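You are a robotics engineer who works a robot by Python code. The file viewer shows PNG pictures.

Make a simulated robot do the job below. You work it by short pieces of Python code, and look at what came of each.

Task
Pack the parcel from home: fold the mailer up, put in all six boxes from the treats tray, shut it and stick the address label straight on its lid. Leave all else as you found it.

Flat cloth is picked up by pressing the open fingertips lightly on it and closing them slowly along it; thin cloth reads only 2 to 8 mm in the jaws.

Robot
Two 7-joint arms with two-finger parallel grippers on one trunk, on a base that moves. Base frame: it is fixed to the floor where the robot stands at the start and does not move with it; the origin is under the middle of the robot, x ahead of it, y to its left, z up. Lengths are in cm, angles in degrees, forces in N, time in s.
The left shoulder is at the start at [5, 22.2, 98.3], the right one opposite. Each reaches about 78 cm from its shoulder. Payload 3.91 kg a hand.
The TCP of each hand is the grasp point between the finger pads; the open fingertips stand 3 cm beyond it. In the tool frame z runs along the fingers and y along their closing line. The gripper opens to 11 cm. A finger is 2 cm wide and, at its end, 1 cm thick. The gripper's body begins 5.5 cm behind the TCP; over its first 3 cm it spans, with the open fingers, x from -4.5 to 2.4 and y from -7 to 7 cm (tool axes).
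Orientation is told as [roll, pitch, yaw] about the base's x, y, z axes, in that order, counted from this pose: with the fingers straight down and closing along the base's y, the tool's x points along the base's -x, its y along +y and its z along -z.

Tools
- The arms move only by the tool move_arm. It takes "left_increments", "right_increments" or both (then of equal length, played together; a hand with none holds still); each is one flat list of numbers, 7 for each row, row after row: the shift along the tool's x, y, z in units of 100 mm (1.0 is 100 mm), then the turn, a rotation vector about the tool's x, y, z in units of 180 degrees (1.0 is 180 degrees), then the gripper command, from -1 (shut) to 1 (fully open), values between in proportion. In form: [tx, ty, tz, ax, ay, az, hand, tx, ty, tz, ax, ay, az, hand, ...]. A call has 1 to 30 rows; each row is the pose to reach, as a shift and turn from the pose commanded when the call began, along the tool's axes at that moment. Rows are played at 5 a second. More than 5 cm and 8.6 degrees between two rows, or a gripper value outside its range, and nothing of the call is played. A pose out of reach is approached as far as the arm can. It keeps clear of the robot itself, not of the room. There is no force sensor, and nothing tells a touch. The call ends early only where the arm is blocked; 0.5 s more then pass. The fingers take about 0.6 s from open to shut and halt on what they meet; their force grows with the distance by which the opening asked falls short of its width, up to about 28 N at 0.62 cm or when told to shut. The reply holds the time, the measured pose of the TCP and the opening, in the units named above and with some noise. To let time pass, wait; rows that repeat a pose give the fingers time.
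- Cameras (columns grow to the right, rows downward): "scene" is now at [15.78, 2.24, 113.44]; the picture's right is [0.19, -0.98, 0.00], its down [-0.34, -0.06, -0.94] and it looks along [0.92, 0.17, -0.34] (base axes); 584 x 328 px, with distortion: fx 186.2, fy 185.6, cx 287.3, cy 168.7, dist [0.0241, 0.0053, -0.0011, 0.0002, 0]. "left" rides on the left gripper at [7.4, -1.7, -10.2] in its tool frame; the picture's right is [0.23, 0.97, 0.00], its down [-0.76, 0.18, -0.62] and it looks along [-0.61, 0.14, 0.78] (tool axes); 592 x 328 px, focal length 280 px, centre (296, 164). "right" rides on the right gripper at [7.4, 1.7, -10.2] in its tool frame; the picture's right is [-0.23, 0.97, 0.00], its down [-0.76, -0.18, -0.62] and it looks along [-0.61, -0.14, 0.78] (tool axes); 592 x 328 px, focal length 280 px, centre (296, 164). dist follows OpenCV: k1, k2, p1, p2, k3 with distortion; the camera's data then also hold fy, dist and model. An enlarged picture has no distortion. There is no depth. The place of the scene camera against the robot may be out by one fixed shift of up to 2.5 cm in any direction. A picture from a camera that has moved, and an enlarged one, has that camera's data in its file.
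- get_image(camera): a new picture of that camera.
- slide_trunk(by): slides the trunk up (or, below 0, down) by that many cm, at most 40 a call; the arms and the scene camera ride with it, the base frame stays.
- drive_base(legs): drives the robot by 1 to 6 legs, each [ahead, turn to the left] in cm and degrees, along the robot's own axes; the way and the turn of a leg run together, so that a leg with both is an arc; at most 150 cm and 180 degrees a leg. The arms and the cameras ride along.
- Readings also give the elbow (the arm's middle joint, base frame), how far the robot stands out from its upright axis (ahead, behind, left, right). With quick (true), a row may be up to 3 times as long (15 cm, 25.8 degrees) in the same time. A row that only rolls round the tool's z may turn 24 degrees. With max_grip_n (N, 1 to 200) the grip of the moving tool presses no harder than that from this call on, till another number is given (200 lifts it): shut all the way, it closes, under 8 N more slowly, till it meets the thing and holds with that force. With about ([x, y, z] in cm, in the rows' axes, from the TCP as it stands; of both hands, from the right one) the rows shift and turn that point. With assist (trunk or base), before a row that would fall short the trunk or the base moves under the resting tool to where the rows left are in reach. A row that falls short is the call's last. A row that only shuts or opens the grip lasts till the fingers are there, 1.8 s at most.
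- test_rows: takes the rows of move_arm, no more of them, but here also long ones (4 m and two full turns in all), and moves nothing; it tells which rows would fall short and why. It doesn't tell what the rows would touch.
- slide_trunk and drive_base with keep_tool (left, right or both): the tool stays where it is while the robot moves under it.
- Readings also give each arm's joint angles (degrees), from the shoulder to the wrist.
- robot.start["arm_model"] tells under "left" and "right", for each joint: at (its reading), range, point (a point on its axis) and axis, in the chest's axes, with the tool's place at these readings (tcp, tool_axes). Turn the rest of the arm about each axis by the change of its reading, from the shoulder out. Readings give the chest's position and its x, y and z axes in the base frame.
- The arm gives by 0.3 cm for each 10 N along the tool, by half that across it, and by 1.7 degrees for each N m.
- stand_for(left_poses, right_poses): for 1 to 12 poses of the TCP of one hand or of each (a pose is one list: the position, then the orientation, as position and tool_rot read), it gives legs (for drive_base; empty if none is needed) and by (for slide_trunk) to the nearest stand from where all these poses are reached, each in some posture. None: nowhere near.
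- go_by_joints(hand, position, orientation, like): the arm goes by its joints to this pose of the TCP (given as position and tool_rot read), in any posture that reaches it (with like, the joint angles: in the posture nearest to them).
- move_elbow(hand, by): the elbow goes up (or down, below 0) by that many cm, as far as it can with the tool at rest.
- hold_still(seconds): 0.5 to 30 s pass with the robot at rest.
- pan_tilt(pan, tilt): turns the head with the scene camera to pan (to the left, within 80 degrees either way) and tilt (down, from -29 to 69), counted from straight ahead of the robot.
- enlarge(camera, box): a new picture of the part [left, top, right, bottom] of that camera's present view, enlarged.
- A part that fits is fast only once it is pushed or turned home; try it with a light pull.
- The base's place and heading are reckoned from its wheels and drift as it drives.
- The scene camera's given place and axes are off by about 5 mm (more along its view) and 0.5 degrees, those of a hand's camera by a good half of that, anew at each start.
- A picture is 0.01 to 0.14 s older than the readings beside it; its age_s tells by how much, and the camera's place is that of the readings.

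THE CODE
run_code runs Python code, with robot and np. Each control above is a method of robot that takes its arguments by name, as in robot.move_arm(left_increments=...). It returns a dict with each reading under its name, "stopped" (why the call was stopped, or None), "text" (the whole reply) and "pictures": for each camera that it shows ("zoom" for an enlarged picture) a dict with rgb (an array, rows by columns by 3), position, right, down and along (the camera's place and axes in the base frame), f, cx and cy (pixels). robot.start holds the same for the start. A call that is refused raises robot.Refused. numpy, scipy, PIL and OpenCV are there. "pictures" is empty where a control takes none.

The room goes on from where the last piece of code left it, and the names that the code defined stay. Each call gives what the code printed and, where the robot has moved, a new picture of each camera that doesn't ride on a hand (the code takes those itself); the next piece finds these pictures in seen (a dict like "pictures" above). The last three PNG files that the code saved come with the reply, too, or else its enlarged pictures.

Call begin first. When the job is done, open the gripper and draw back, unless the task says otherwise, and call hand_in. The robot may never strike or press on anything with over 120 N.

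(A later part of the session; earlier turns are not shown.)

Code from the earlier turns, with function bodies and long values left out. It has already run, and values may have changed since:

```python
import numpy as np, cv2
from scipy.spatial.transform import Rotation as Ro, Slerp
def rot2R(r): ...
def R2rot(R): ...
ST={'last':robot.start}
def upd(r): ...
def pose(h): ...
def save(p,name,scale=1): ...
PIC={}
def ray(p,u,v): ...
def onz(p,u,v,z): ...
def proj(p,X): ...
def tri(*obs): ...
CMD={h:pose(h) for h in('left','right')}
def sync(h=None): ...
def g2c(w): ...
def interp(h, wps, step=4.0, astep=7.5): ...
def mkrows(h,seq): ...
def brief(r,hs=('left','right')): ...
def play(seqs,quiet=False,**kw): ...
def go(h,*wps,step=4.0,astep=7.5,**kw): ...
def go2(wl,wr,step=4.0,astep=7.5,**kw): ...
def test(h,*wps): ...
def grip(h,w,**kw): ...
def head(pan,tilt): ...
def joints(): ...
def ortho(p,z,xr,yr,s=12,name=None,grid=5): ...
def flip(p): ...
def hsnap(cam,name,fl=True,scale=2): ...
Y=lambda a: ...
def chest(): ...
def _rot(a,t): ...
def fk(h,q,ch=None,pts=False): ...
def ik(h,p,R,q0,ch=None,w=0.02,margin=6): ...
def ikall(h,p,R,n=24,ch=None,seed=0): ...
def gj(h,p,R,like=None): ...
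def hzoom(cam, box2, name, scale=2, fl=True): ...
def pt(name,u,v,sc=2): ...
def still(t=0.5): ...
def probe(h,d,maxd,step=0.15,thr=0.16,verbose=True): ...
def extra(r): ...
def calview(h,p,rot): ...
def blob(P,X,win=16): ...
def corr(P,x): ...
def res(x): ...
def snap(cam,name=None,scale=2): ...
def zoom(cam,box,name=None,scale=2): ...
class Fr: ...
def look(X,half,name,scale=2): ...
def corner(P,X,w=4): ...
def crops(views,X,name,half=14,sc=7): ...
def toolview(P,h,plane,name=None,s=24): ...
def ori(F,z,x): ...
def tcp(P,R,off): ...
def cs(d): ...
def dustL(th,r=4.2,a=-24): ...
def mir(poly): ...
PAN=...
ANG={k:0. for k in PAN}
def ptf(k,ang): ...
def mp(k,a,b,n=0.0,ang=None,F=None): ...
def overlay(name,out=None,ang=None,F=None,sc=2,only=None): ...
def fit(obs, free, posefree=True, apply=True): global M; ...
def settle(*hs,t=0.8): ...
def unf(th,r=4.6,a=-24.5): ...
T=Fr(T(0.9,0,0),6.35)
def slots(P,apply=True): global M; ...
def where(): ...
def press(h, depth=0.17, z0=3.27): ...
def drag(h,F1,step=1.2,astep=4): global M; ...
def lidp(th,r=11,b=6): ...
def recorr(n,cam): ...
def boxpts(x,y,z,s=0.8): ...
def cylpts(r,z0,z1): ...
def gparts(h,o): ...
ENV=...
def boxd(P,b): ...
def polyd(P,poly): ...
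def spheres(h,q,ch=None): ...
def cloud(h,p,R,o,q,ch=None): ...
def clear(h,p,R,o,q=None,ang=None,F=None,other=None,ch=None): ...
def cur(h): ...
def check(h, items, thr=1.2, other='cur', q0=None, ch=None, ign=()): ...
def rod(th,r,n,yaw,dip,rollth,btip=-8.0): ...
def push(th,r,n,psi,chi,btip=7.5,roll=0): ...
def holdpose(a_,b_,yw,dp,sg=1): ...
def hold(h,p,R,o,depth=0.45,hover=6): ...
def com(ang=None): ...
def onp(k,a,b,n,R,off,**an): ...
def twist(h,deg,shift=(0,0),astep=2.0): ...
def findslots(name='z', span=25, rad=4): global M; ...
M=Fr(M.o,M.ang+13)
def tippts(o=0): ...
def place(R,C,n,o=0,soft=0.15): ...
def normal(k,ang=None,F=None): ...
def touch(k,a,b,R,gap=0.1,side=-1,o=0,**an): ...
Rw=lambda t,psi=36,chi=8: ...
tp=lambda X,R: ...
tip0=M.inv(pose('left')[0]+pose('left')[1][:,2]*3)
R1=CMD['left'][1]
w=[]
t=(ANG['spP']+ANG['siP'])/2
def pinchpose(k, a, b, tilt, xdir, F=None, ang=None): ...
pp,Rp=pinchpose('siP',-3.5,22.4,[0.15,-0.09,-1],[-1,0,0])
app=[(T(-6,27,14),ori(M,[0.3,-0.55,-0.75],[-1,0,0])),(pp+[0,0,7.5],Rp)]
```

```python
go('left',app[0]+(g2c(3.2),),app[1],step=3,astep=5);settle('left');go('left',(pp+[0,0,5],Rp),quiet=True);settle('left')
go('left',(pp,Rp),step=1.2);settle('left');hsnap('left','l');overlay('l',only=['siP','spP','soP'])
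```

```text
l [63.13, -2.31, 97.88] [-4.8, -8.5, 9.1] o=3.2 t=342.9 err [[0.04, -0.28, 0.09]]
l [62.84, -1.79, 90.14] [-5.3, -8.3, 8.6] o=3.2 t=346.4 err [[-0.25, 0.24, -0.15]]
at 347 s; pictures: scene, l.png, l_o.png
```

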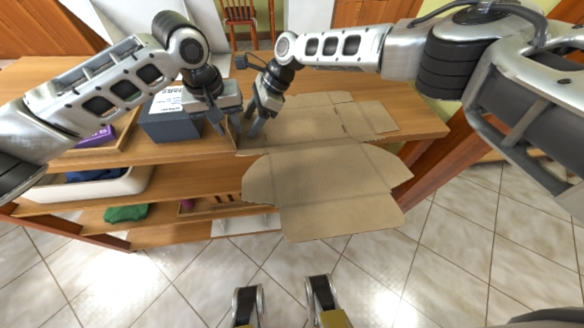

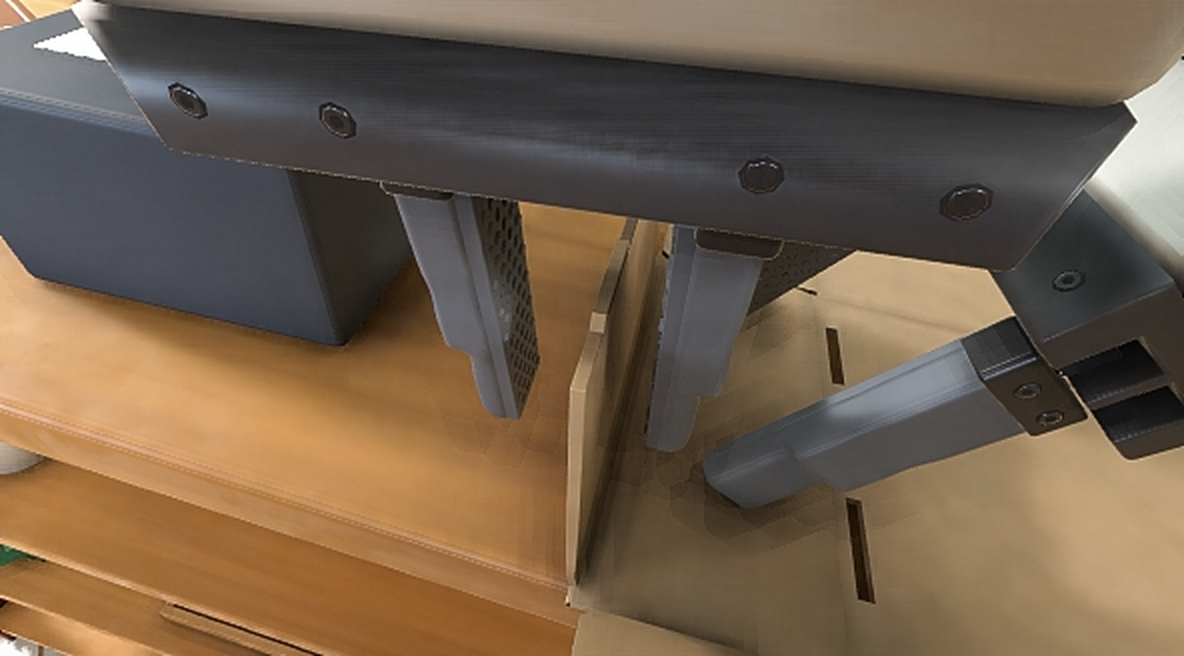

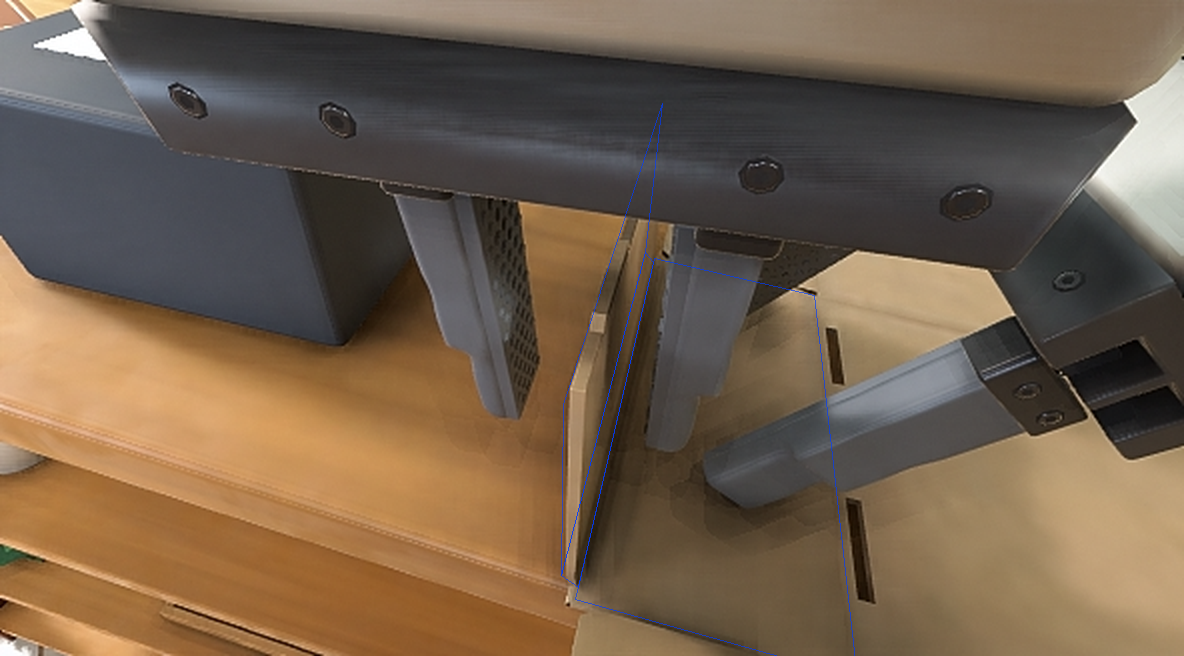

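```python
go('left',(CMD['left'][0]+M.R@[0,-0.15,0],None),quiet=True)
go('left',(None,None,-1),max_grip_n=20);settle('left')
p,R=pose('right');go('right',(p+[0,0,1.5],None),(p+T.R@[0,-7,9],None),(T(-2,-22,24),None),step=2.5);settle('right')
def dragpath(h,Fs,step=1.5,astep=4):
    p,R=CMD[h]; loc=M.inv(p); Rl_=M.R.T@R; w=[];F0=M
    for F1 in Fs:
        n=int(max(np.linalg.norm(F1(loc)-F0(loc))/step,abs(F1.ang-F0.ang)/astep))+1
        for i in range(1,n+1):
            t=i/n;F=Fr(F0.o+(F1.o-F0.o)*t,F0.ang+(F1.ang-F0.ang)*t);w.append((F(loc),F.R@Rl_,0.3,None,F))
        F0=F1
    return w
def blankclear(Fs):
    o={}
    for F in Fs:
        P=[]
        for k,v in PAN.items():
            V=np.array(v[3]);W_=np.roll(V,-1,0)
            for t in np.linspace(0,1,6,endpoint=False): P+=[mp(k,a,b,0,None,F) for a,b in V+(W_-V)*t]
        P=(np.array(P)-T.o)@T.R
        for k in('printer','label','stand','wall','tray'): o[k]=min(o.get(k,99),round(float(boxd(P,ENV[k]).min()),1))
    return o
Fs=[Fr(T(13,1.5,0),M.ang+5),Fr(T(14,3,0),T.ang+45),Fr(T(14,6,0),T.ang+90)]
w=dragpath('left',Fs);print(blankclear([x[4] for x in w]));check('left',w[::4],ign=('fing-siP',),thr=2)
print(test('left',*[x[:2] for x in w[::2]]))
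```

```text
l [62.84, -2.05, 90.2] [-5.7, -8.4, 8.8] o=0.24 t=349.5 err [[-0.02, -0.09, 0.02]]
r [62.19, -46.19, 108.06] [0.3, 35.2, -76.4] o=6.99 t=354.8 err [[-0.05, -0.19, 0.03]]
{'printer': 4.7, 'label': 8.9, 'stand': 4.4, 'wall': 13.5, 'tray': 22.2}
0  [ 70  25 -66  88  66 -94  60] {}
1  [ 69  22 -66  88  63 -96  72] {}
2  [  67   20  -66   96   60 -102   96] {}
3  [  65   13  -67   99   56 -108  118] {}
4  [  64    5  -68   96   54 -113  137] {}
5  [  67   -3  -71   88   56 -113  155] {}
6  [  68  -13  -71   74   54 -113  167] {}
every row is in reach
at 356 s; pictures: scene
```

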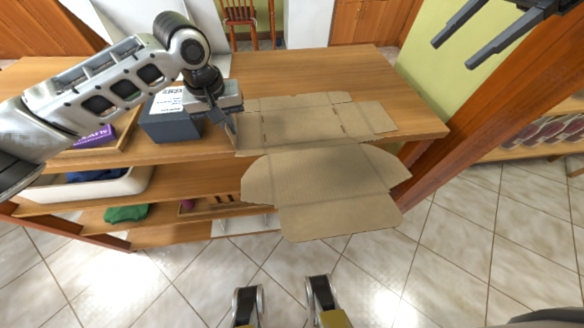

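```python
w=dragpath('left',Fs[:2],step=1.0,astep=3);go('left',*[x[:2] for x in w]);still();M=Fs[1]
z=look(M(-5,0,3),44,'z');findslots(span=12,rad=3);overlay('z');where()
```

```text
l [57.18, -9.9, 90.1] [-5.9, -9.2, 52.3] o=0.24 t=359.5 err [[0.06, 0.25, -0.1]]
score 2.75 Fr([ 75.38 -19.18  84.03],51.35)
3 Fr([ 75.23 -19.25  84.03],51.74) inT [13.87  3.14  0.  ] 45.4 res [0.04 0.06 0.09]
left tcp T [-3.04 14.43  6.07] elbow T [-13.99  40.9   19.15] [71.0, 15.5, -74.3, 99.1, 62.1, -102.9, 121.6]
right tcp T [ -2.02 -22.05  24.  ] elbow T [-28.89 -36.38  33.41] [115.9, 67.1, -104.0, 78.2, 133.1, -97.0, 100.1]
at 360 s; pictures: scene, z.png, z_o.png
```

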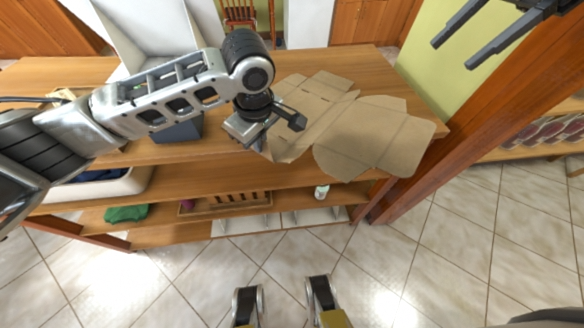

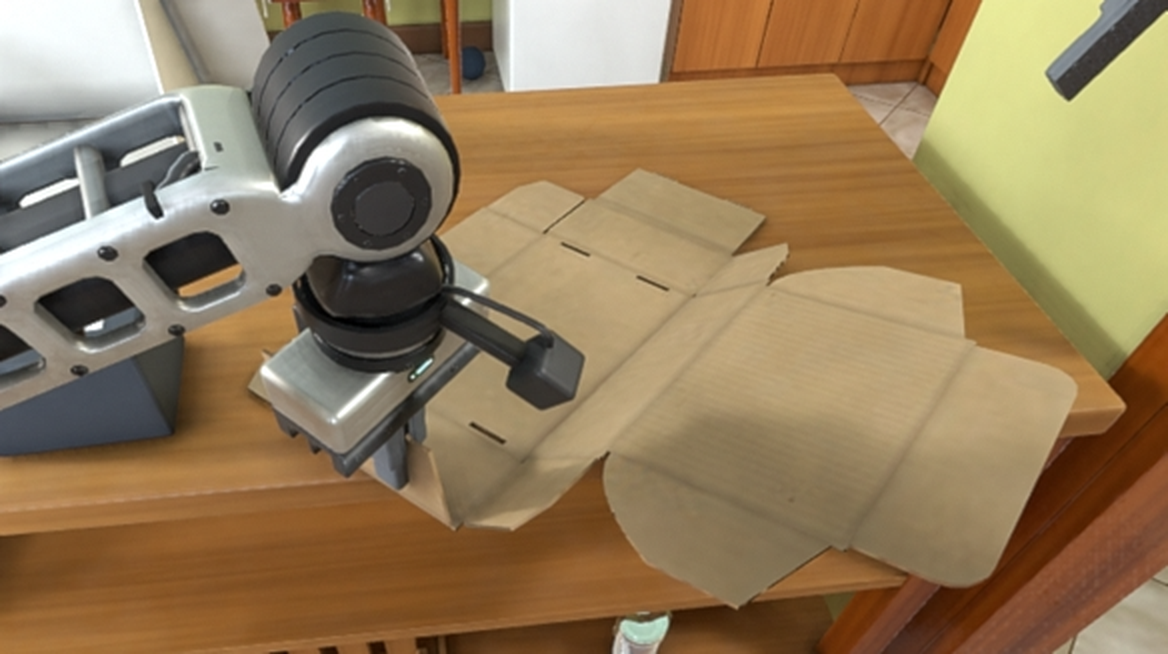

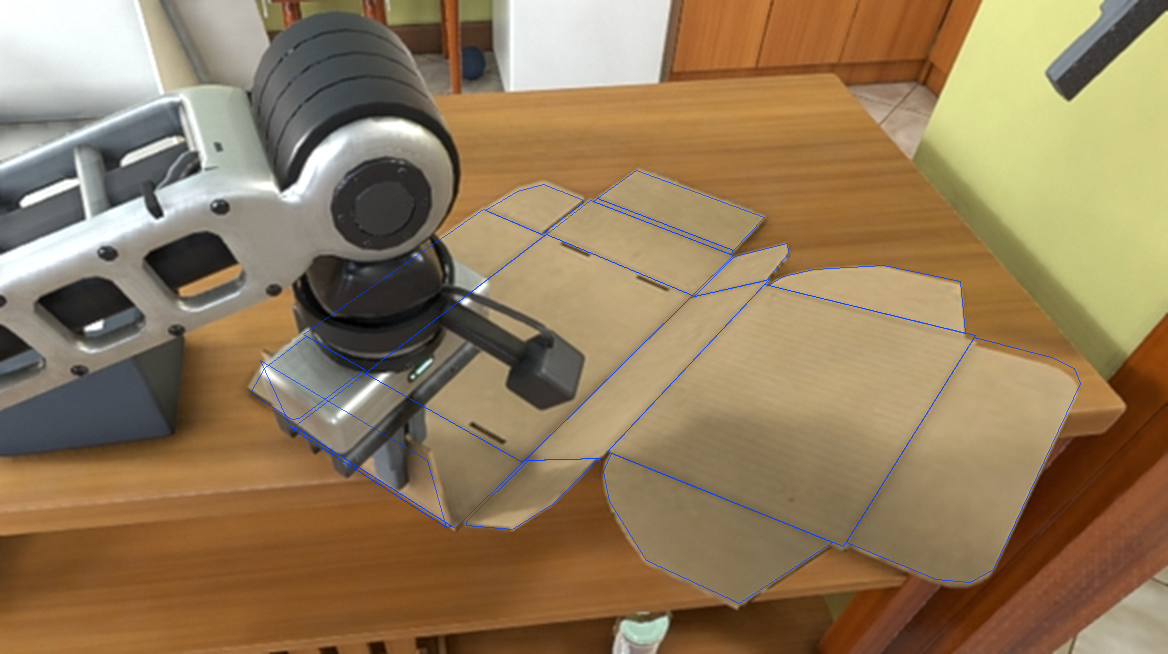

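```python
FC=Fr(T(9.8,6,0),T.ang+90)
w=dragpath('left',[FC],step=1.0,astep=3);print(blankclear([x[4] for x in w]),test('left',*[x[:2] for x in w[::2]]))
Msave=M;M=FC
c_,s_=cs(52);Rh=ori(M,[-c_,0,-s_],[-1,0,0]);ph=place(Rh,M(4.2,2.5,0.25),np.array([0,0,-1.]),8)
qh=check('left',[(ph,Rh,8,{'back':t}) for t in(90,120,140)],other=None,q0=[70,20,-90,80,100,-60,140],ign=('fing-table','fing-base'),thr=1.5)
RP=[(33,5.3,2.2,34,8,21),(33,5.3,1.0,34,8,9.3),(38,5.3,0.1,34,8,9.3),(50,5.3,0.1,36,12,9),(65,5.3,0.1,36,15,9),(80,5.3,0.1,40,15,8.5),(95,5.3,0.1,44,15,8),(110,5.3,0.1,48,12,8),(125,5.3,0.1,52,10,8),(138,5.3,0.1,54,8,8)]
W=[push(*x) for x in RP]
sols=ikall('right',*W[2],12)
for m,q,e in sols[:6]: print(round(m),q.round(),T.inv(e).round())
check('right',[x+(0,{'back':max(35,r_[0])}) for x,r_ in zip(W,RP)],other=cloud('left',ph,Rh,8,qh),q0=sols[0][1],thr=1.3)
M=Msave
```

```text
{'printer': 4.7, 'label': 9.8, 'stand': 7.0, 'wall': 13.6, 'tray': 22.2} left hand would fall short: row 8 (row 8: joint 6, 7 at its end (1 is at the shoulder); short by 0.6 cm and 2.0 degrees; another posture of the arm reaches the last pose; with assist the robot looks for a place from which the rows are in reach)
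0  [ 74  19 -82  66 105 -60 128] {}
1  [ 74  19 -82  66 105 -60 128] {}
2  [ 74  19 -82  66 105 -60 128] {'cam-lid': 0.0, 'cam-tuck': -0.0}
47 [  24.   55.  -74.   97. -109.  -58.  116.] [-33. -33.  11.]
47 [  35.   56.  -88.   97. -103.  -64.  114.] [-31. -33.  13.]
47 [  38.   56.  -93.   97. -101.  -66.  113.] [-30. -33.  13.]
47 [  3.  47. -44.  97.  51.  45. -54.] [-38. -31.   7.]
47 [-11.  25. -12.  97.  -1.  33. -17.] [-44. -22.   1.]
42 [-12.  19.  -6.  97. -15.  34.  -6.] [-45. -20.   0.]
0  [  11   60  -79  105 -115  -75  113] {}
1  [  24   53  -75   93 -110  -63  122] {'fing-table': -0.2, 'fing-back': 1.0}
2  [  24   55  -75   97 -109  -59  116] {'fing-table': 0.4, 'fing-back': -0.0, 'fing-lid': 0.7, 'fing-ebP': 1.1, 'fing-dP': 1.0, 'body-dP': 0.7}
3  [  28   61  -75  103 -110  -47  112] {'fing-table': 1.2, 'fing-back': -0.0, 'fing-lid': 0.7, 'fing-ebP': 1.3, 'fing-dP': 1.1, 'body-dP': 0.8}
4  [  31   67  -73  112 -101  -31   96] {'fing-back': -0.0, 'fing-lid': 0.7, 'fing-ebP': 1.3, 'fing-dP': 1.1, 'body-dP': 0.6}
5  [ 35  68 -71 115 -92 -17  80] {'fing-back': 0.0, 'fing-lid': 0.7, 'body-dP': 1.1}
6  [ 63  69 -96 118 -57 -13  43] {'fing-back': -0.0, 'fing-lid': 0.7}
7  [  94   63 -126  120  -34  -16   20] {'fing-back': -0.0, 'fing-lid': 0.7}
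8  [ 114   49 -145  121  -17  -19    9] {'fing-back': -0.0, 'fing-lid': 0.7}
9  [ 118   41 -145  121   12  -23  -19] {'fing-back': -0.0, 'fing-lid': 0.7}
at 360 s; pictures: scene
```

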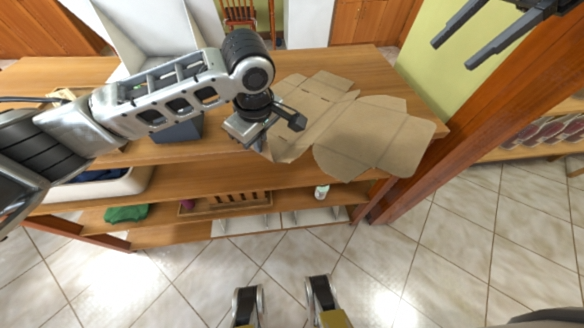

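```python
FC=Fr(T(9.6,5.5,0),T.ang+82)
w=dragpath('left',[FC],step=1.0,astep=3);print(test('left',*[x[:2] for x in w[::2]+w[-1:]]))
if go('left',*[x[:2] for x in w]): M=FC
still();go('left',(None,None,g2c(3)),max_grip_n=200);settle('left')
go('left',(CMD['left'][0]+[0,0,7],None),step=2);go('left',(T(-2,22,16),ori(T,[0,-0.4,-1],[0,-1,0])));settle('left')
z=look(M(-5,0,3),40,'z');findslots(span=12,rad=3);overlay('z');where()
```

```text
every row is in reach
l [50.76, -20.66, 89.97] [-5.7, -8.7, 88.6] o=0.24 t=363.0 err [[-0.0, 0.21, -0.23]]
l [50.77, -20.67, 89.98] [-5.8, -8.8, 88.5] o=2.98 t=364.1 err [[0.01, 0.2, -0.22]]
!! None left hand out of reach, approached as far as the arm can: row 4 (row 4: joint 6, 7 at its end (1 is at the shoulder); short by 1.8 cm and 0.0 degrees)
l [50.92, -20.79, 95.25] [-5.8, -8.8, 88.2] o=2.98 t=365.9 err [[0.0, 0.0, 0.0]]
l [57.11, -2.36, 99.97] [-0.1, 22.1, 96.3] o=2.98 t=367.6 err [[-0.26, -0.09, -0.06]]
score 3.79 Fr([ 70.73 -17.58  84.03],88.35)
4 Fr([ 70.75 -17.6   84.03],87.77) inT [9.6  5.29 0.  ] 81.4 res [0.07 0.08 0.1  0.1 ]
left tcp T [-2.27 21.96 15.9 ] elbow T [-17.67  51.17  22.36] [74.9, 36.4, -59.4, 101.5, 92.5, -93.9, 152.0]
right tcp T [ -2.2  -22.15  23.98] elbow T [-28.6  -36.35  33.48] [117.1, 67.0, -105.8, 78.3, 133.7, -96.6, 99.7]
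at 368 s; pictures: scene, z.png, z_o.png
```

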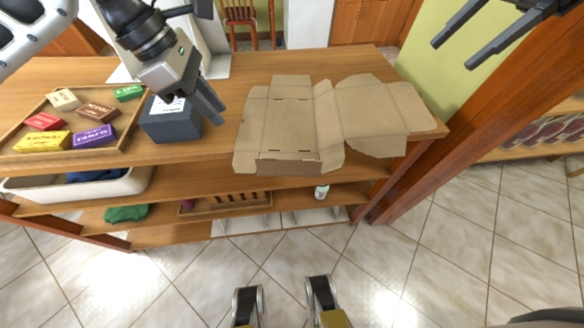

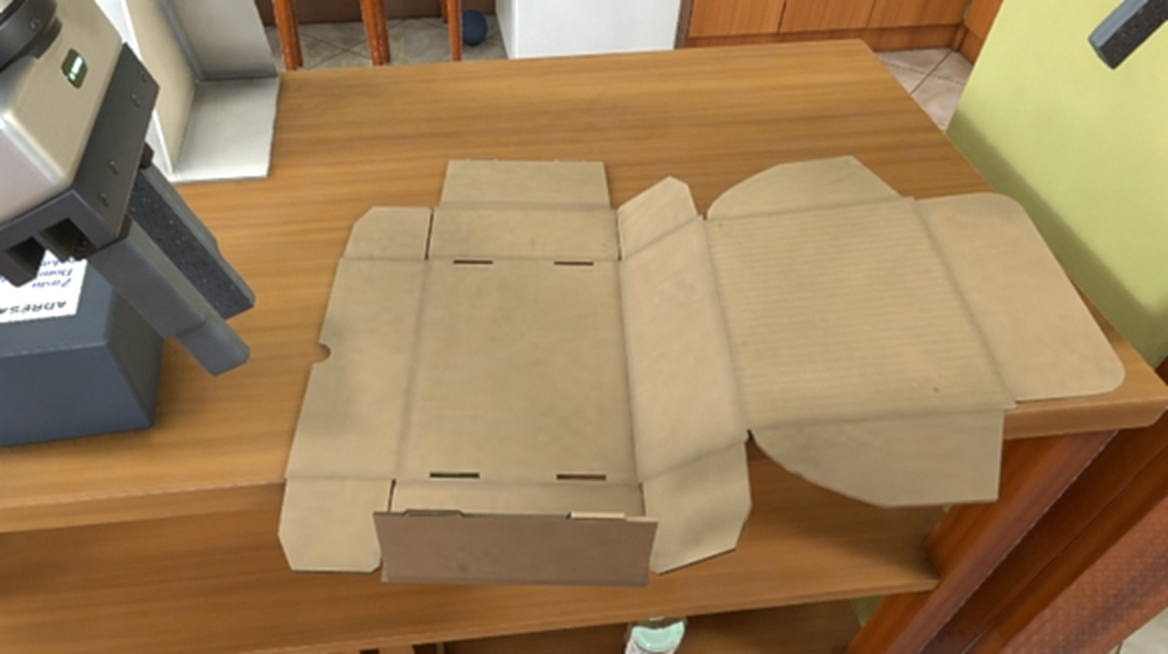

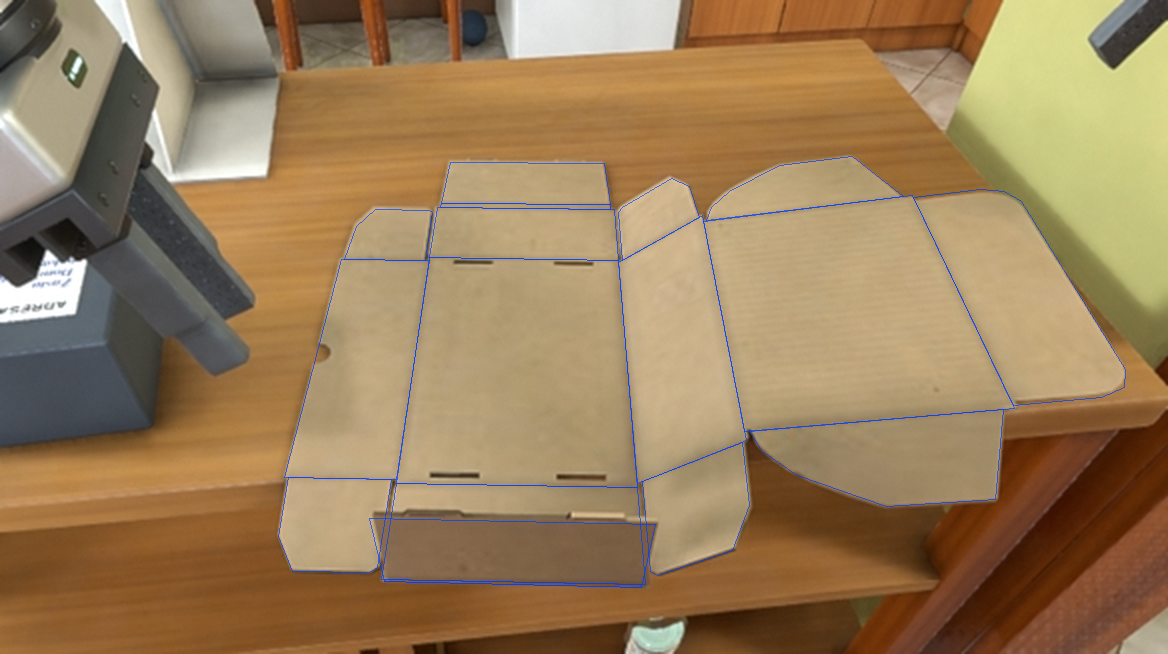

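```python
c_,s_=cs(46);Rh=ori(M,[-c_,0,-s_],[-1,0,0]);ph=place(Rh,M(4.6,2.5,0.25),np.array([0,0,-1.]),8)
qh=check('left',[(ph,Rh,8,{'back':t}) for t in(90,120,138)],other=None,ign=('fing-table','fing-base'),thr=1.5)
print(test('left',(ph+[0,0,6],Rh),(ph,Rh)))
RP=[(31,5.3,2.2,34,8,21),(31,5.3,0.6,34,8,9.3),(38,5.3,0.1,34,8,9.3),(50,5.3,0.1,36,12,9),(65,5.3,0.1,36,15,9),(80,5.3,0.1,40,15,8.5),(95,5.3,0.1,44,15,8),(110,5.3,0.1,48,12,8),(125,5.3,0.1,52,10,8),(138,5.3,0.1,54,8,8)]
W=[push(*x) for x in RP]
pre=[(T(-6,-20,22),ori(T,[0.2,0.2,-1],[-1,0,0])),(T(-8,-14,18),ori(T,[0.4,0.4,-1],[0,-1,0])),(T(-9,-10,13),push(110,5,0,48,12)[1]),(T(-13,-8,8),push(65,5,0,36,12)[1]),(W[0][0],W[0][1])]
print(test('right',*pre,*W[1:]))
q=check('right',[(p,R,0) for p,R,g in interp('right',pre)[::3]],thr=2.5,other=cloud('left',ph,Rh,8,qh))
check('right',[x+(0,{'back':max(35,r_[0])}) for x,r_ in zip(W,RP)],other=cloud('left',ph,Rh,8,qh),q0=q,thr=1.0)
```

```text
0  [ 64  12 -58  55  95 -76 111] {}
1  [ 64  12 -58  55  95 -76 111] {}
2  [ 64  12 -58  55  95 -76 111] {}
every row is in reach
right hand would fall short: row 2, 3, 4, 5, 6, 7, 8, 9, 10, 11, 12, 13, 14 (row 2: joint 3, 7 at its end (1 is at the shoulder); short by 3.2 cm and 110.0 degrees; another posture of the arm reaches the last pose; with assist the robot looks for a place from which the rows are in reach)
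0  [ 117   67 -105   80  131  -97   94] {}
1  [ 118   68 -104   86  125  -97   78] {}
2  [ 119   70 -103   95  117  -95   63] {}
3  [ 120   73 -101  104  111  -92   48] {}
4  [ 120   77 -100  112  105  -88   31] {}
5  [ 119   79 -100  118  103  -84   13] {}
6  [ 118   81 -100  122  101  -79   -7] {}
7  [ 116   82 -101  125  100  -74  -27] {}
8  [ 115   84 -101  127  100  -69  -49] {}
9  [ 111   92 -105  138   83  -52  -56] {}
10 IKERR 0.6 [ 101   97 -110  142   64  -30  -64] {}
11 IKERR 0.5 [ 119  103 -145  142   15  -11  -38] {}
12  [  94   91 -145  140   99   39 -118] {}
13  [  70   70 -141  131   91   76 -104] {}
14  [  51   51 -133  113   88  100  -90] {'fing-ebP': 2.3}
0  [  46   46 -131  107   88  106  -85] {}
1  [  56   46 -124   98   99   94  -73] {'fing-table': 0.6, 'fing-back': 0.8}
2  [  59   48 -126  103  100   89  -80] {'fing-back': -0.0, 'fing-lid': 0.7, 'body-dP': 0.7}
3  [  67   54 -130  109  100   77  -86] {'fing-back': -0.0, 'fing-lid': 0.7, 'body-dP': 0.8}
4  [  77   60 -133  119  108   62 -101] {'fing-back': 0.0, 'fing-lid': 0.7, 'body-dP': 0.6}
5  [  87   61 -136  123  117   50 -116] {'fing-back': -0.0, 'fing-lid': 0.7}
6  [ 100   58 -142  125  132   42 -132] {'fing-back': 0.0, 'fing-lid': 0.7}
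7  [ 108   53 -145  126  149   37 -151] {'fing-back': -0.0, 'fing-lid': 0.7}
8 IKERR 1.4 [ 111   47 -145  125  162   33 -167] {'fing-back': -0.0, 'fing-lid': 0.7}
9 IKERR 4.4 [ 110   43 -145  121  162   31 -170] {'fing-back': -0.0, 'fing-lid': 0.7}
at 368 s; pictures: scene
```

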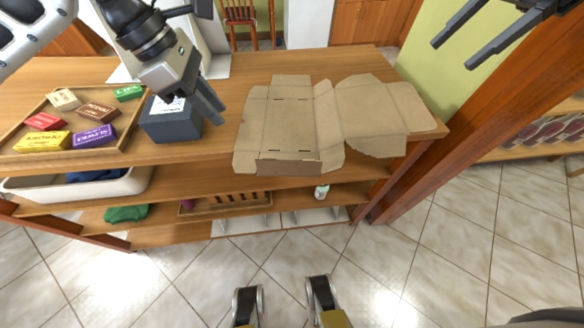

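```python
r=upd(robot.slide_trunk(by=7));settle('left','right')
go('right',(T(-4,-19,24),ori(T,[0.2,0.2,-1],[-1,0,0]),-1),(T(-4,-12,20),ori(T,[0.4,0.4,-1],[0,-1,0])));settle('right');where()
pre=[(T(-5,-8,15),push(115,5,0,48,12)[1]),(T(-12,-6,11),push(80,5,0,36,12)[1]),(T(-15,-8,3),push(50,5,0,36,12)[1]),(W[0][0],W[0][1])]
print(test('right',*pre,*W[1:]))
q=check('right',[(p,R,0) for p,R,g in interp('right',pre)[::2]],thr=2.5,other=cloud('left',ph,Rh,8,qh))
check('right',[x+(0,{'back':max(35,r_[0])}) for x,r_ in zip(W,RP)],other=cloud('left',ph,Rh,8,qh),q0=q,thr=0.5)
print(test('left',(ph+[0,0,6],Rh),(ph,Rh)))
```

```text
r [59.06, -36.07, 104.03] [-23.1, -18.7, 103.9] o=0.0 t=376.0 err [[-0.09, 0.21, 0.0]]
left tcp T [-2.28 21.84 22.96] elbow T [-17.35  50.91  29.46] [75.1, 36.5, -59.9, 101.4, 92.6, -93.5, 151.9]
right tcp T [ -4.04 -11.98  20.01] elbow T [-31.95 -38.12  36.47] [102.7, 75.6, -101.0, 122.4, 92.0, -60.0, -46.3]
every row is in reach
0  [ 101   77 -102  126   85  -55  -47] {}
1  [  97   80 -104  132   70  -45  -48] {}
2  [  92   82 -107  135   49  -34  -45] {}
3  [  82   83 -107  136   20  -25  -34] {}
4  [  67   83 -103  136  -24  -24    1] {}
5  [  56   81 -106  136  -60  -37   35] {}
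6  [  46   76 -109  134  -77  -54   51] {}
7  [  40   68 -113  121  -94  -68   74] {}
8  [  33   59 -114  106 -101  -83   91] {}
9  [  28   48 -111   94 -101  -94  100] {}
0  [  25   42 -109   87 -100  -99  105] {}
1  [  35   40 -104   79  -93  -87  115] {}
2  [  37   44 -105   85  -92  -83  107] {'fing-back': -0.0}
3  [  43   51 -108   93  -92  -71   99] {'fing-back': -0.0}
4  [  49   57 -109  105  -84  -57   82] {'fing-back': 0.0}
5  [  55   60 -110  110  -76  -45   66] {'fing-back': -0.0}
6  [  66   60 -115  115  -59  -36   45] {'fing-back': 0.0}
7  [  80   56 -125  117  -39  -35   23] {'fing-back': -0.0}
8  [  95   46 -138  119  -19  -36    8] {'fing-back': -0.0}
9  [ 104   34 -145  118   -2  -39   -2] {'fing-back': -0.0}
every row is in reach
at 377 s; pictures: scene
```

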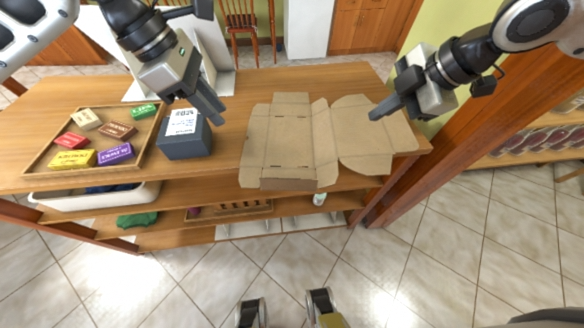

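```python
hold('left',ph,Rh,8,0.55)
ok=go('right',*pre,step=2.5,astep=5);settle('right');where()
if ok: ok=go('right',W[1],step=1.2)
if ok:
    settle('right');go('right',*W[2:6],step=0.8,astep=3);still();print('holder lag',pose('left')[0]-CMD['left'][0])
ANG['back']=80
z=look(M(-5,0,6),40,'z');slots(z);overlay('z');where()
```

```text
hold left lag [-0.09  0.02  0.62] height 0.07
r [47.27, -31.54, 83.11] [-129.3, -48.5, 144.8] o=0.0 t=388.4 err [[-0.0, -0.1, 0.11]]
left tcp T [ 7.94 11.54  3.07] elbow T [-15.74  37.15  20.4 ] [58.7, 8.2, -57.9, 45.4, 93.1, -72.0, 102.0]
right tcp T [-15.4   -6.03  -0.92] elbow T [-31.93 -28.89  13.94] [24.9, 43.3, -108.9, 88.5, -100.2, -98.3, 105.0]
r [59.04, -30.71, 84.35] [-129.9, -48.9, 144.8] o=0.0 t=391.7 err [[0.05, 0.36, -0.02]]
r [60.14, -28.98, 89.42] [-84.5, -17.1, 127.1] o=0.0 t=396.8 err [[-0.03, -0.52, 0.09]]
holder lag [-0.15 -0.14  0.59]
4 Fr([ 70.82 -17.64  84.03],88.27) inT [9.66 5.23 0.  ] 81.9 res [0.23 0.23 0.05 0.04]
left tcp T [ 7.85 11.43  3.04] elbow T [-15.72  37.05  20.47] [58.6, 8.1, -57.9, 45.2, 93.1, -72.0, 101.8]
right tcp T [-2.22 -4.85  5.39] elbow T [-28.32 -35.08  25.13] [54.2, 61.2, -108.0, 110.8, -76.6, -44.0, 66.2]
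at 397 s; pictures: scene, z.png, z_o.png
```

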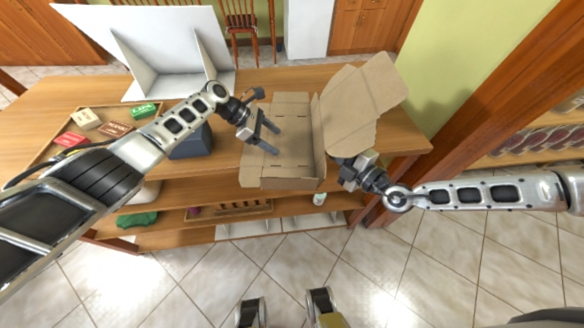

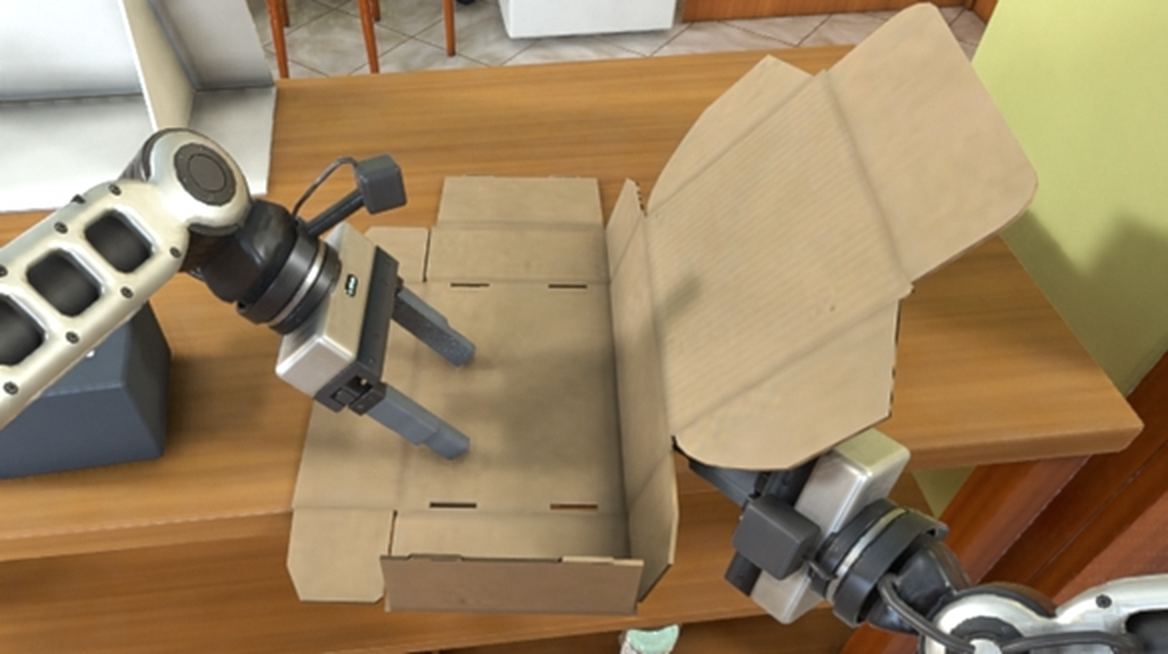

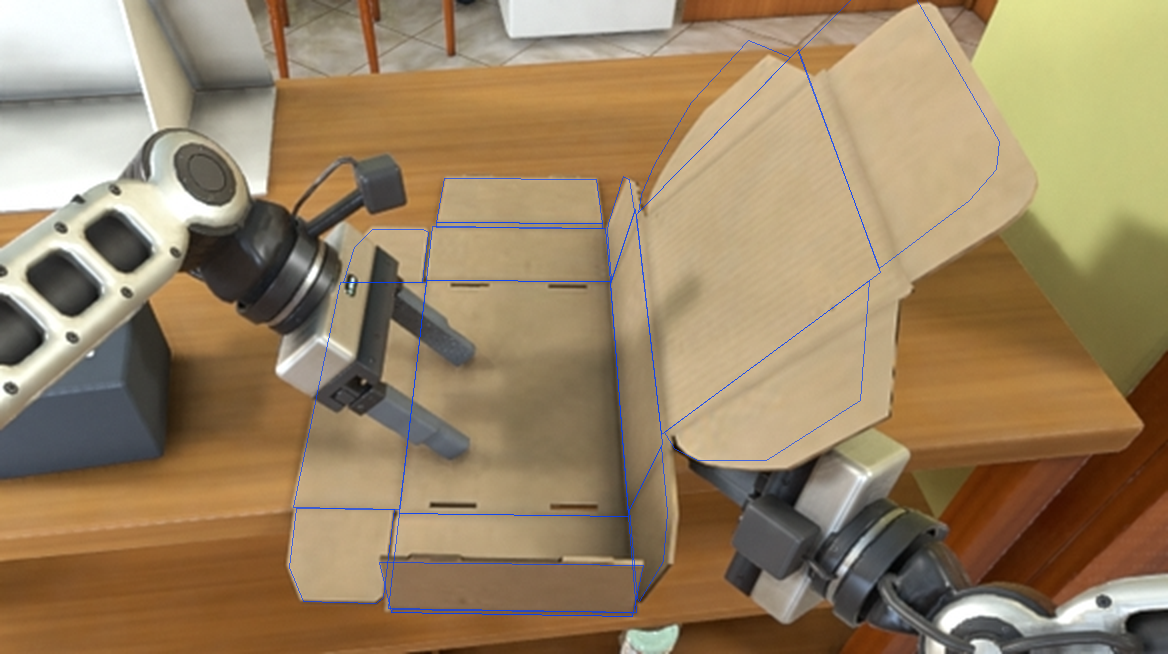

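```python
go('right',*W[6:],step=0.8,astep=3);still();print('holder lag',pose('left')[0]-CMD['left'][0])
ANG['back']=133
z=look(M(-2,0,8),40,'z');overlay('z')
go('right',*W[8:4:-1],push(72,5.3,0.6,40,15,9),push(65,5.5,2,40,15,21),step=1.5,astep=5);settle('right');still(2)
ANG['back']=90
z=look(M(-5,0,8),40,'z1');slots(z);overlay('z1');where()
```

```text
r [61.5, -23.25, 90.39] [-45.3, 21.6, 146.7] o=0.0 t=401.7 err [[-0.08, -0.41, 0.28]]
holder lag [-0.14 -0.13  0.59]
r [47.74, -31.36, 87.57] [-95.4, -28.1, 131.8] o=0.0 t=407.8 err [[-0.01, -0.12, -0.0]]
3 Fr([ 70.78 -17.64  84.03],87.52) inT [9.63 5.24 0.  ] 81.2 res [0.05 0.15 0.13]
left tcp T [ 7.87 11.42  3.04] elbow T [-15.65  37.23  20.95] [59.1, 8.3, -59.5, 44.9, 94.6, -71.3, 101.6]
right tcp T [-14.8   -5.85   3.54] elbow T [-35.96 -36.06  22.05] [21.3, 65.8, -94.3, 113.7, -104.0, -60.4, 80.7]
at 411 s; pictures: scene, z_o.png, z1.png, z1_o.png
```

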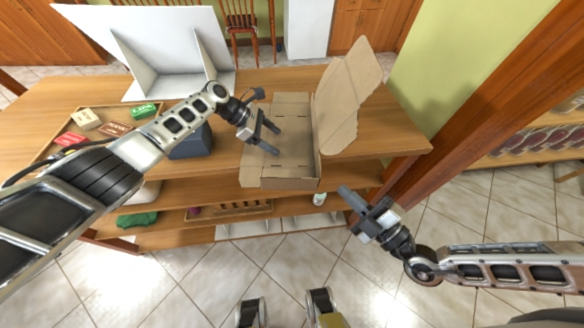

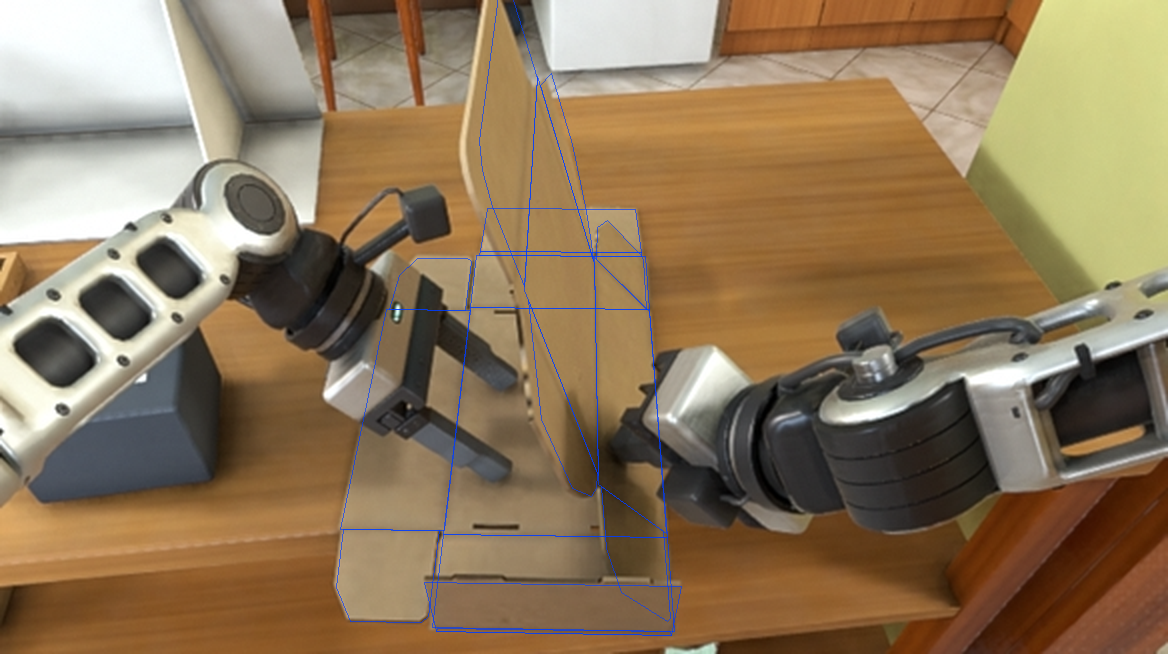

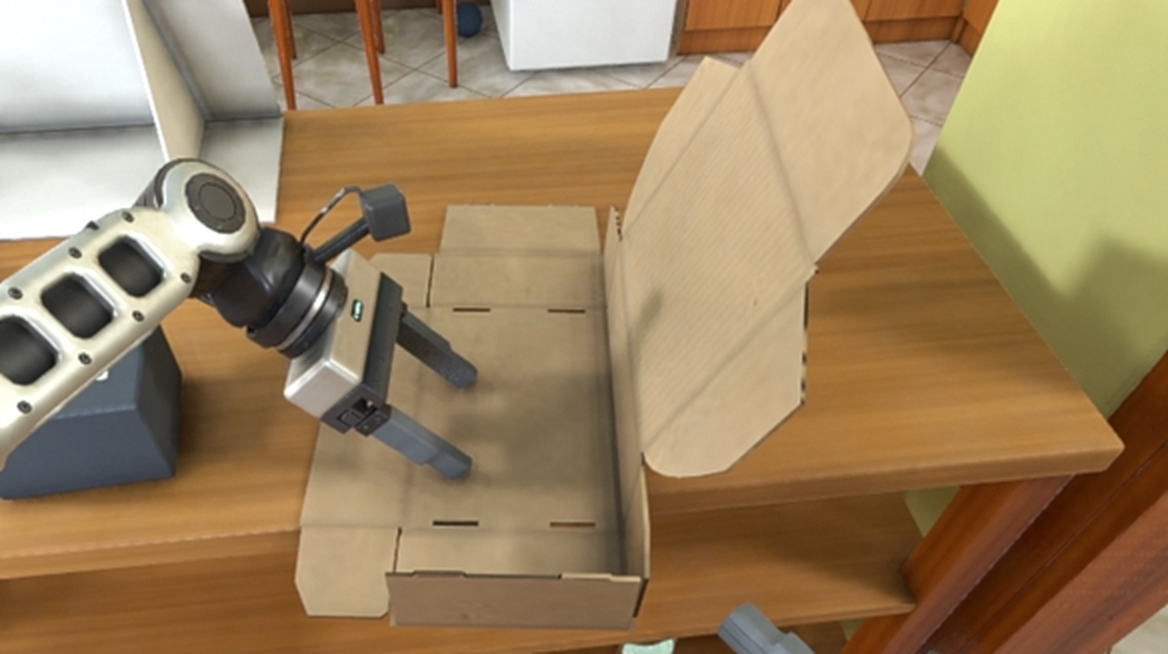

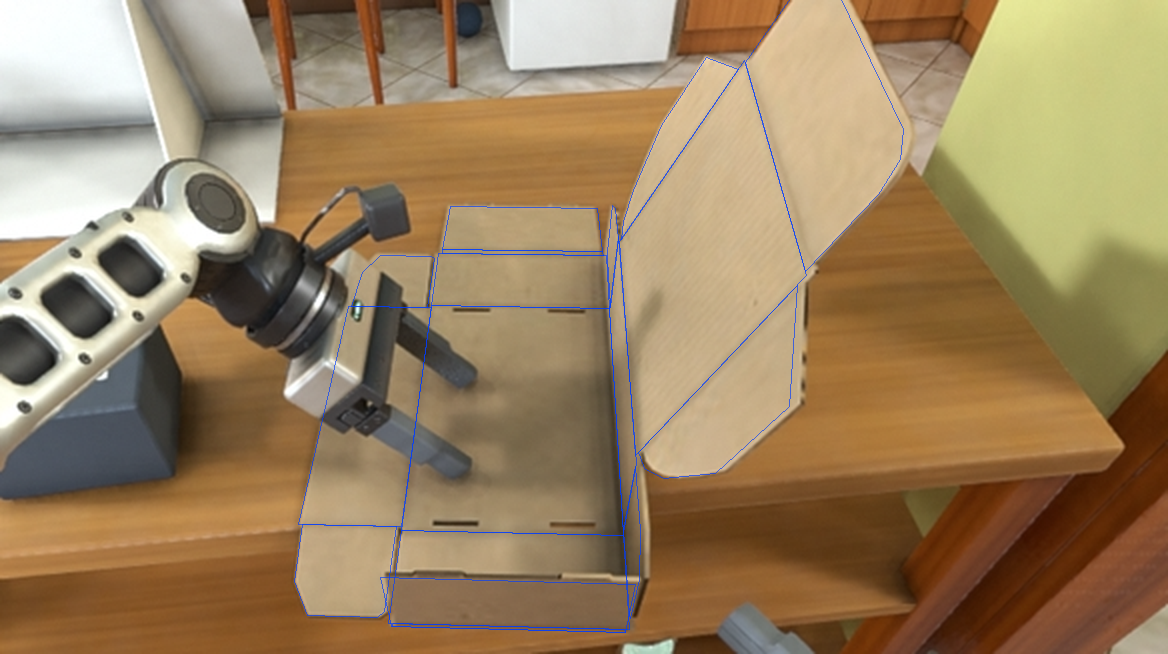

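```python
fit([('z1',818,268,'lid',-29.3,-10.8*-1),('z1',803,402,'dP',-26.5,16.9),('z1',706,57,'dN',-26.5,-16.9),('z1',642,454,'back',-14.65,11.5),('z1',456,523,'base',3.98,11.15,.1),('z1',572,524,'base',-3.98,11.15,.1),('z1',471,310,'base',3.98,-11.15,.1),('z1',566,311,'base',-3.98,-11.15,.1),('z1',386,573,'siP',7,26.3),('z1',641,577,'siP',-7,26.3)],['back','lid','spP'])
p,R=pose('left');go('left',(p+[0,0,2],None),(T(0,22,18),None),(T(-6,26,20),None),step=2.5,quiet=True)
pr_=[(T(-12,-6,11),push(80,5,0,36,12)[1]),(T(-9,-8,17),push(115,5,0,48,12)[1]),(T(-12,-6,20),ori(T,[0.2,0.2,-1],[0,-1,0]))]
go('right',*pr_,step=2.5,astep=5);settle('left','right',t=20)
z=look(M(-5,0,8),40,'z');overlay('z');where()
```

```text
Fr([ 70.99 -17.62  84.03],88.55) {'back': 88.2, 'lid': -25.5, 'spP': 43.8} res cm [0.21 0.05 0.1  0.35 0.12 0.12 0.1  0.17 0.05 0.04]
!! None right hand out of reach, approached as far as the arm can: row 13 (row 13: joint 4 at its end (1 is at the shoulder); short by 0.6 cm and 6.0 degrees)
r [53.93, -32.72, 101.09] [-61.3, 6.5, 134.0] o=0.0 t=416.9 err [[0.0, 0.0, 0.0]]
left tcp T [-6.05 25.73 19.83] elbow T [-24.7   56.68  24.4 ] [55.0, 51.0, -46.9, 107.8, 107.1, -81.3, 130.1]
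right tcp T [-8.8  -7.89 17.05] elbow T [-39.02 -39.69  34.  ] [47.6, 89.6, -73.0, 143.9, 15.9, -25.7, -35.8]
at 437 s; pictures: scene, z.png, z_o.png
```

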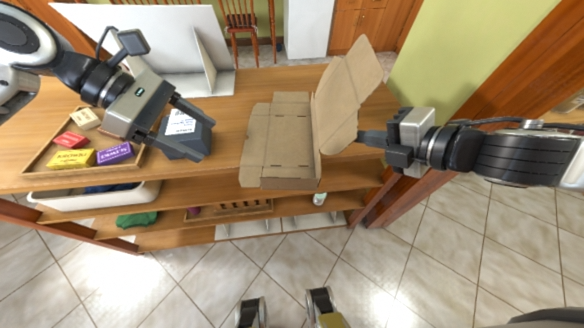

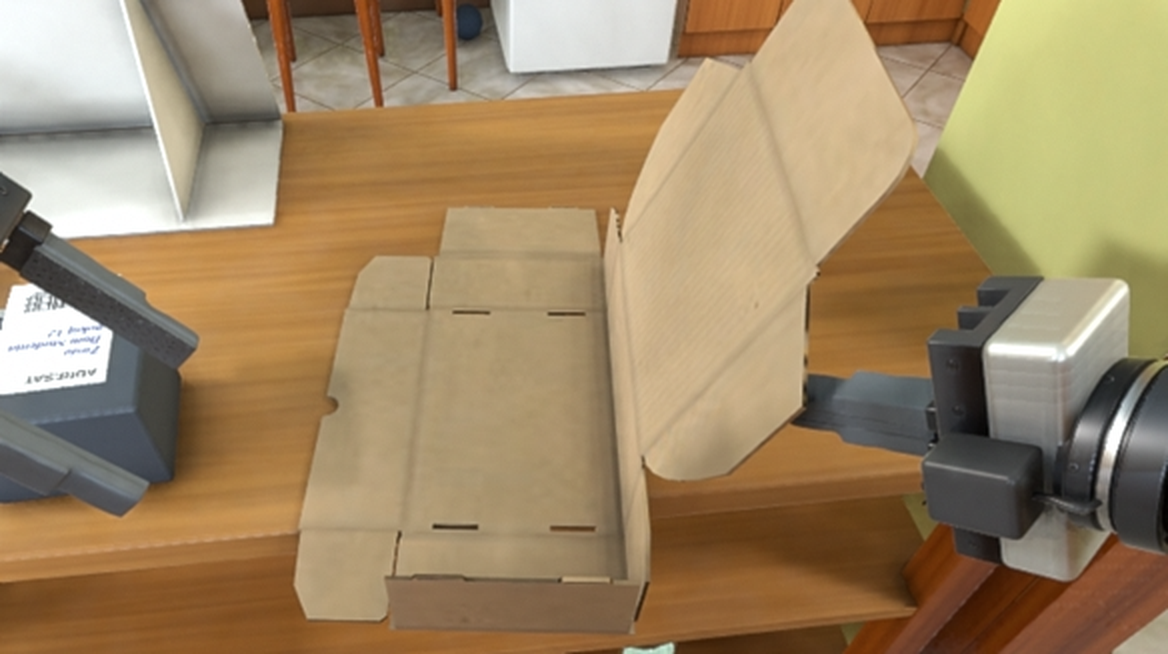

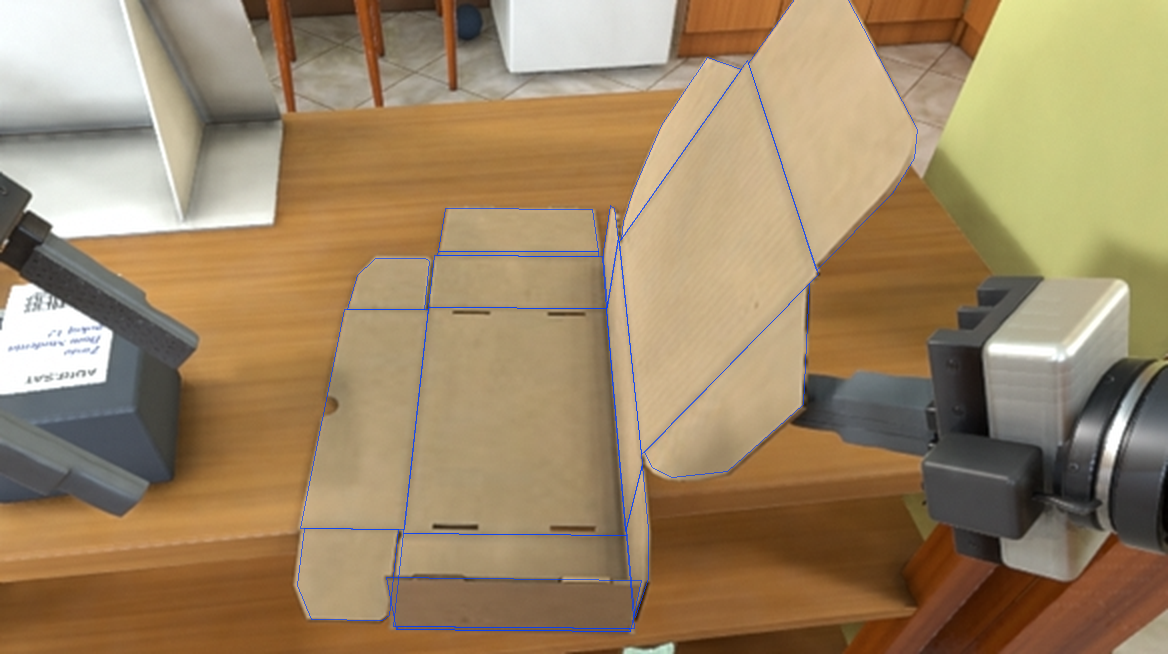

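```python
def pathmin(h,wps,ign=(),every=1,other='cur',step=2.5,astep=6):
    q=np.array(ST['last'][h+'_joint angles'],float)
    if isinstance(other,str): other=cur('left' if h=='right' else 'right')
    seq=interp(h,wps,step,astep);mn={};ie=0
    for i,(p,R,g) in enumerate(seq):
        q,e=ik(h,p,R,q,None,margin=1);ie=max(ie,e)
        for k,d in clear(h,p,R,(g+1)*5.5,q,None,None,other).items():
            k=f'{k[0]}-{k[1]}'
            if k not in ign and d<mn.get(k,(99,))[0]: mn[k]=(round(float(d),1),i)
    return {k:v for k,v in mn.items() if v[0]<2.0},round(ie,1),q,len(seq)
def sgo(h,*wps,thr=0.7,ign=(),step=2.5,astep=6,**kw):
    mn,ie,q,n=pathmin(h,wps,ign,step=step,astep=astep)
    print('  path',h,n,mn,'ik',ie,q.round().astype(int))
    if any(v[0]<thr for v in mn.values()): raise RuntimeError('too close')
    if not go(h,*wps,step=step,astep=astep,**kw): raise RuntimeError('stopped')
ANG.update(spP=43,siP=43)
sgo('right',(T(-13,-6.5,16),ori(T,[0.4,0.5,-0.8],[0,-1,0])),(T(-13,0,17),ori(T,[0.1,0.1,-1],[0,-1,0])),thr=0.3)
pp,Rp=pinchpose('siP',0.5,22.4,[0,-0.07,-1],[1,0,0])
sgo('right',(T(-13,2,17),ori(T,[0.1,0.1,-1],[-1,0,0]),g2c(3.2)),(pp+[0,0,9],Rp));settle('right');where()
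```

```text
path right 14 {'fing-dP': (-0.0, 0)} ik 1.2 [ 82  47 -80 132  84 -91  -6]
Traceback (most recent call last):
  File "code78", line 18, in <module>
    sgo('right',(T(-13,-6.5,16),ori(T,[0.4,0.5,-0.8],[0,-1,0])),(T(-13,0,17),ori(T,[0.1,0.1,-1],[0,-1,0])),thr=0.3)
    ~~~^^^^^^^^^^^^^^^^^^^^^^^^^^^^^^^^^^^^^^^^^^^^^^^^^^^^^^^^^^^^^^^^^^^^^^^^^^^^^^^^^^^^^^^^^^^^^^^^^^^^^^^^^^^^
  File "code78", line 15, in sgo
    if any(v[0]<thr for v in mn.values()): raise RuntimeError('too close')
                                           ^^^^^^^^^^^^^^^^^^^^^^^^^^^^^^^
RuntimeError: too close
at 437 s; pictures: none, as the robot has not moved
```

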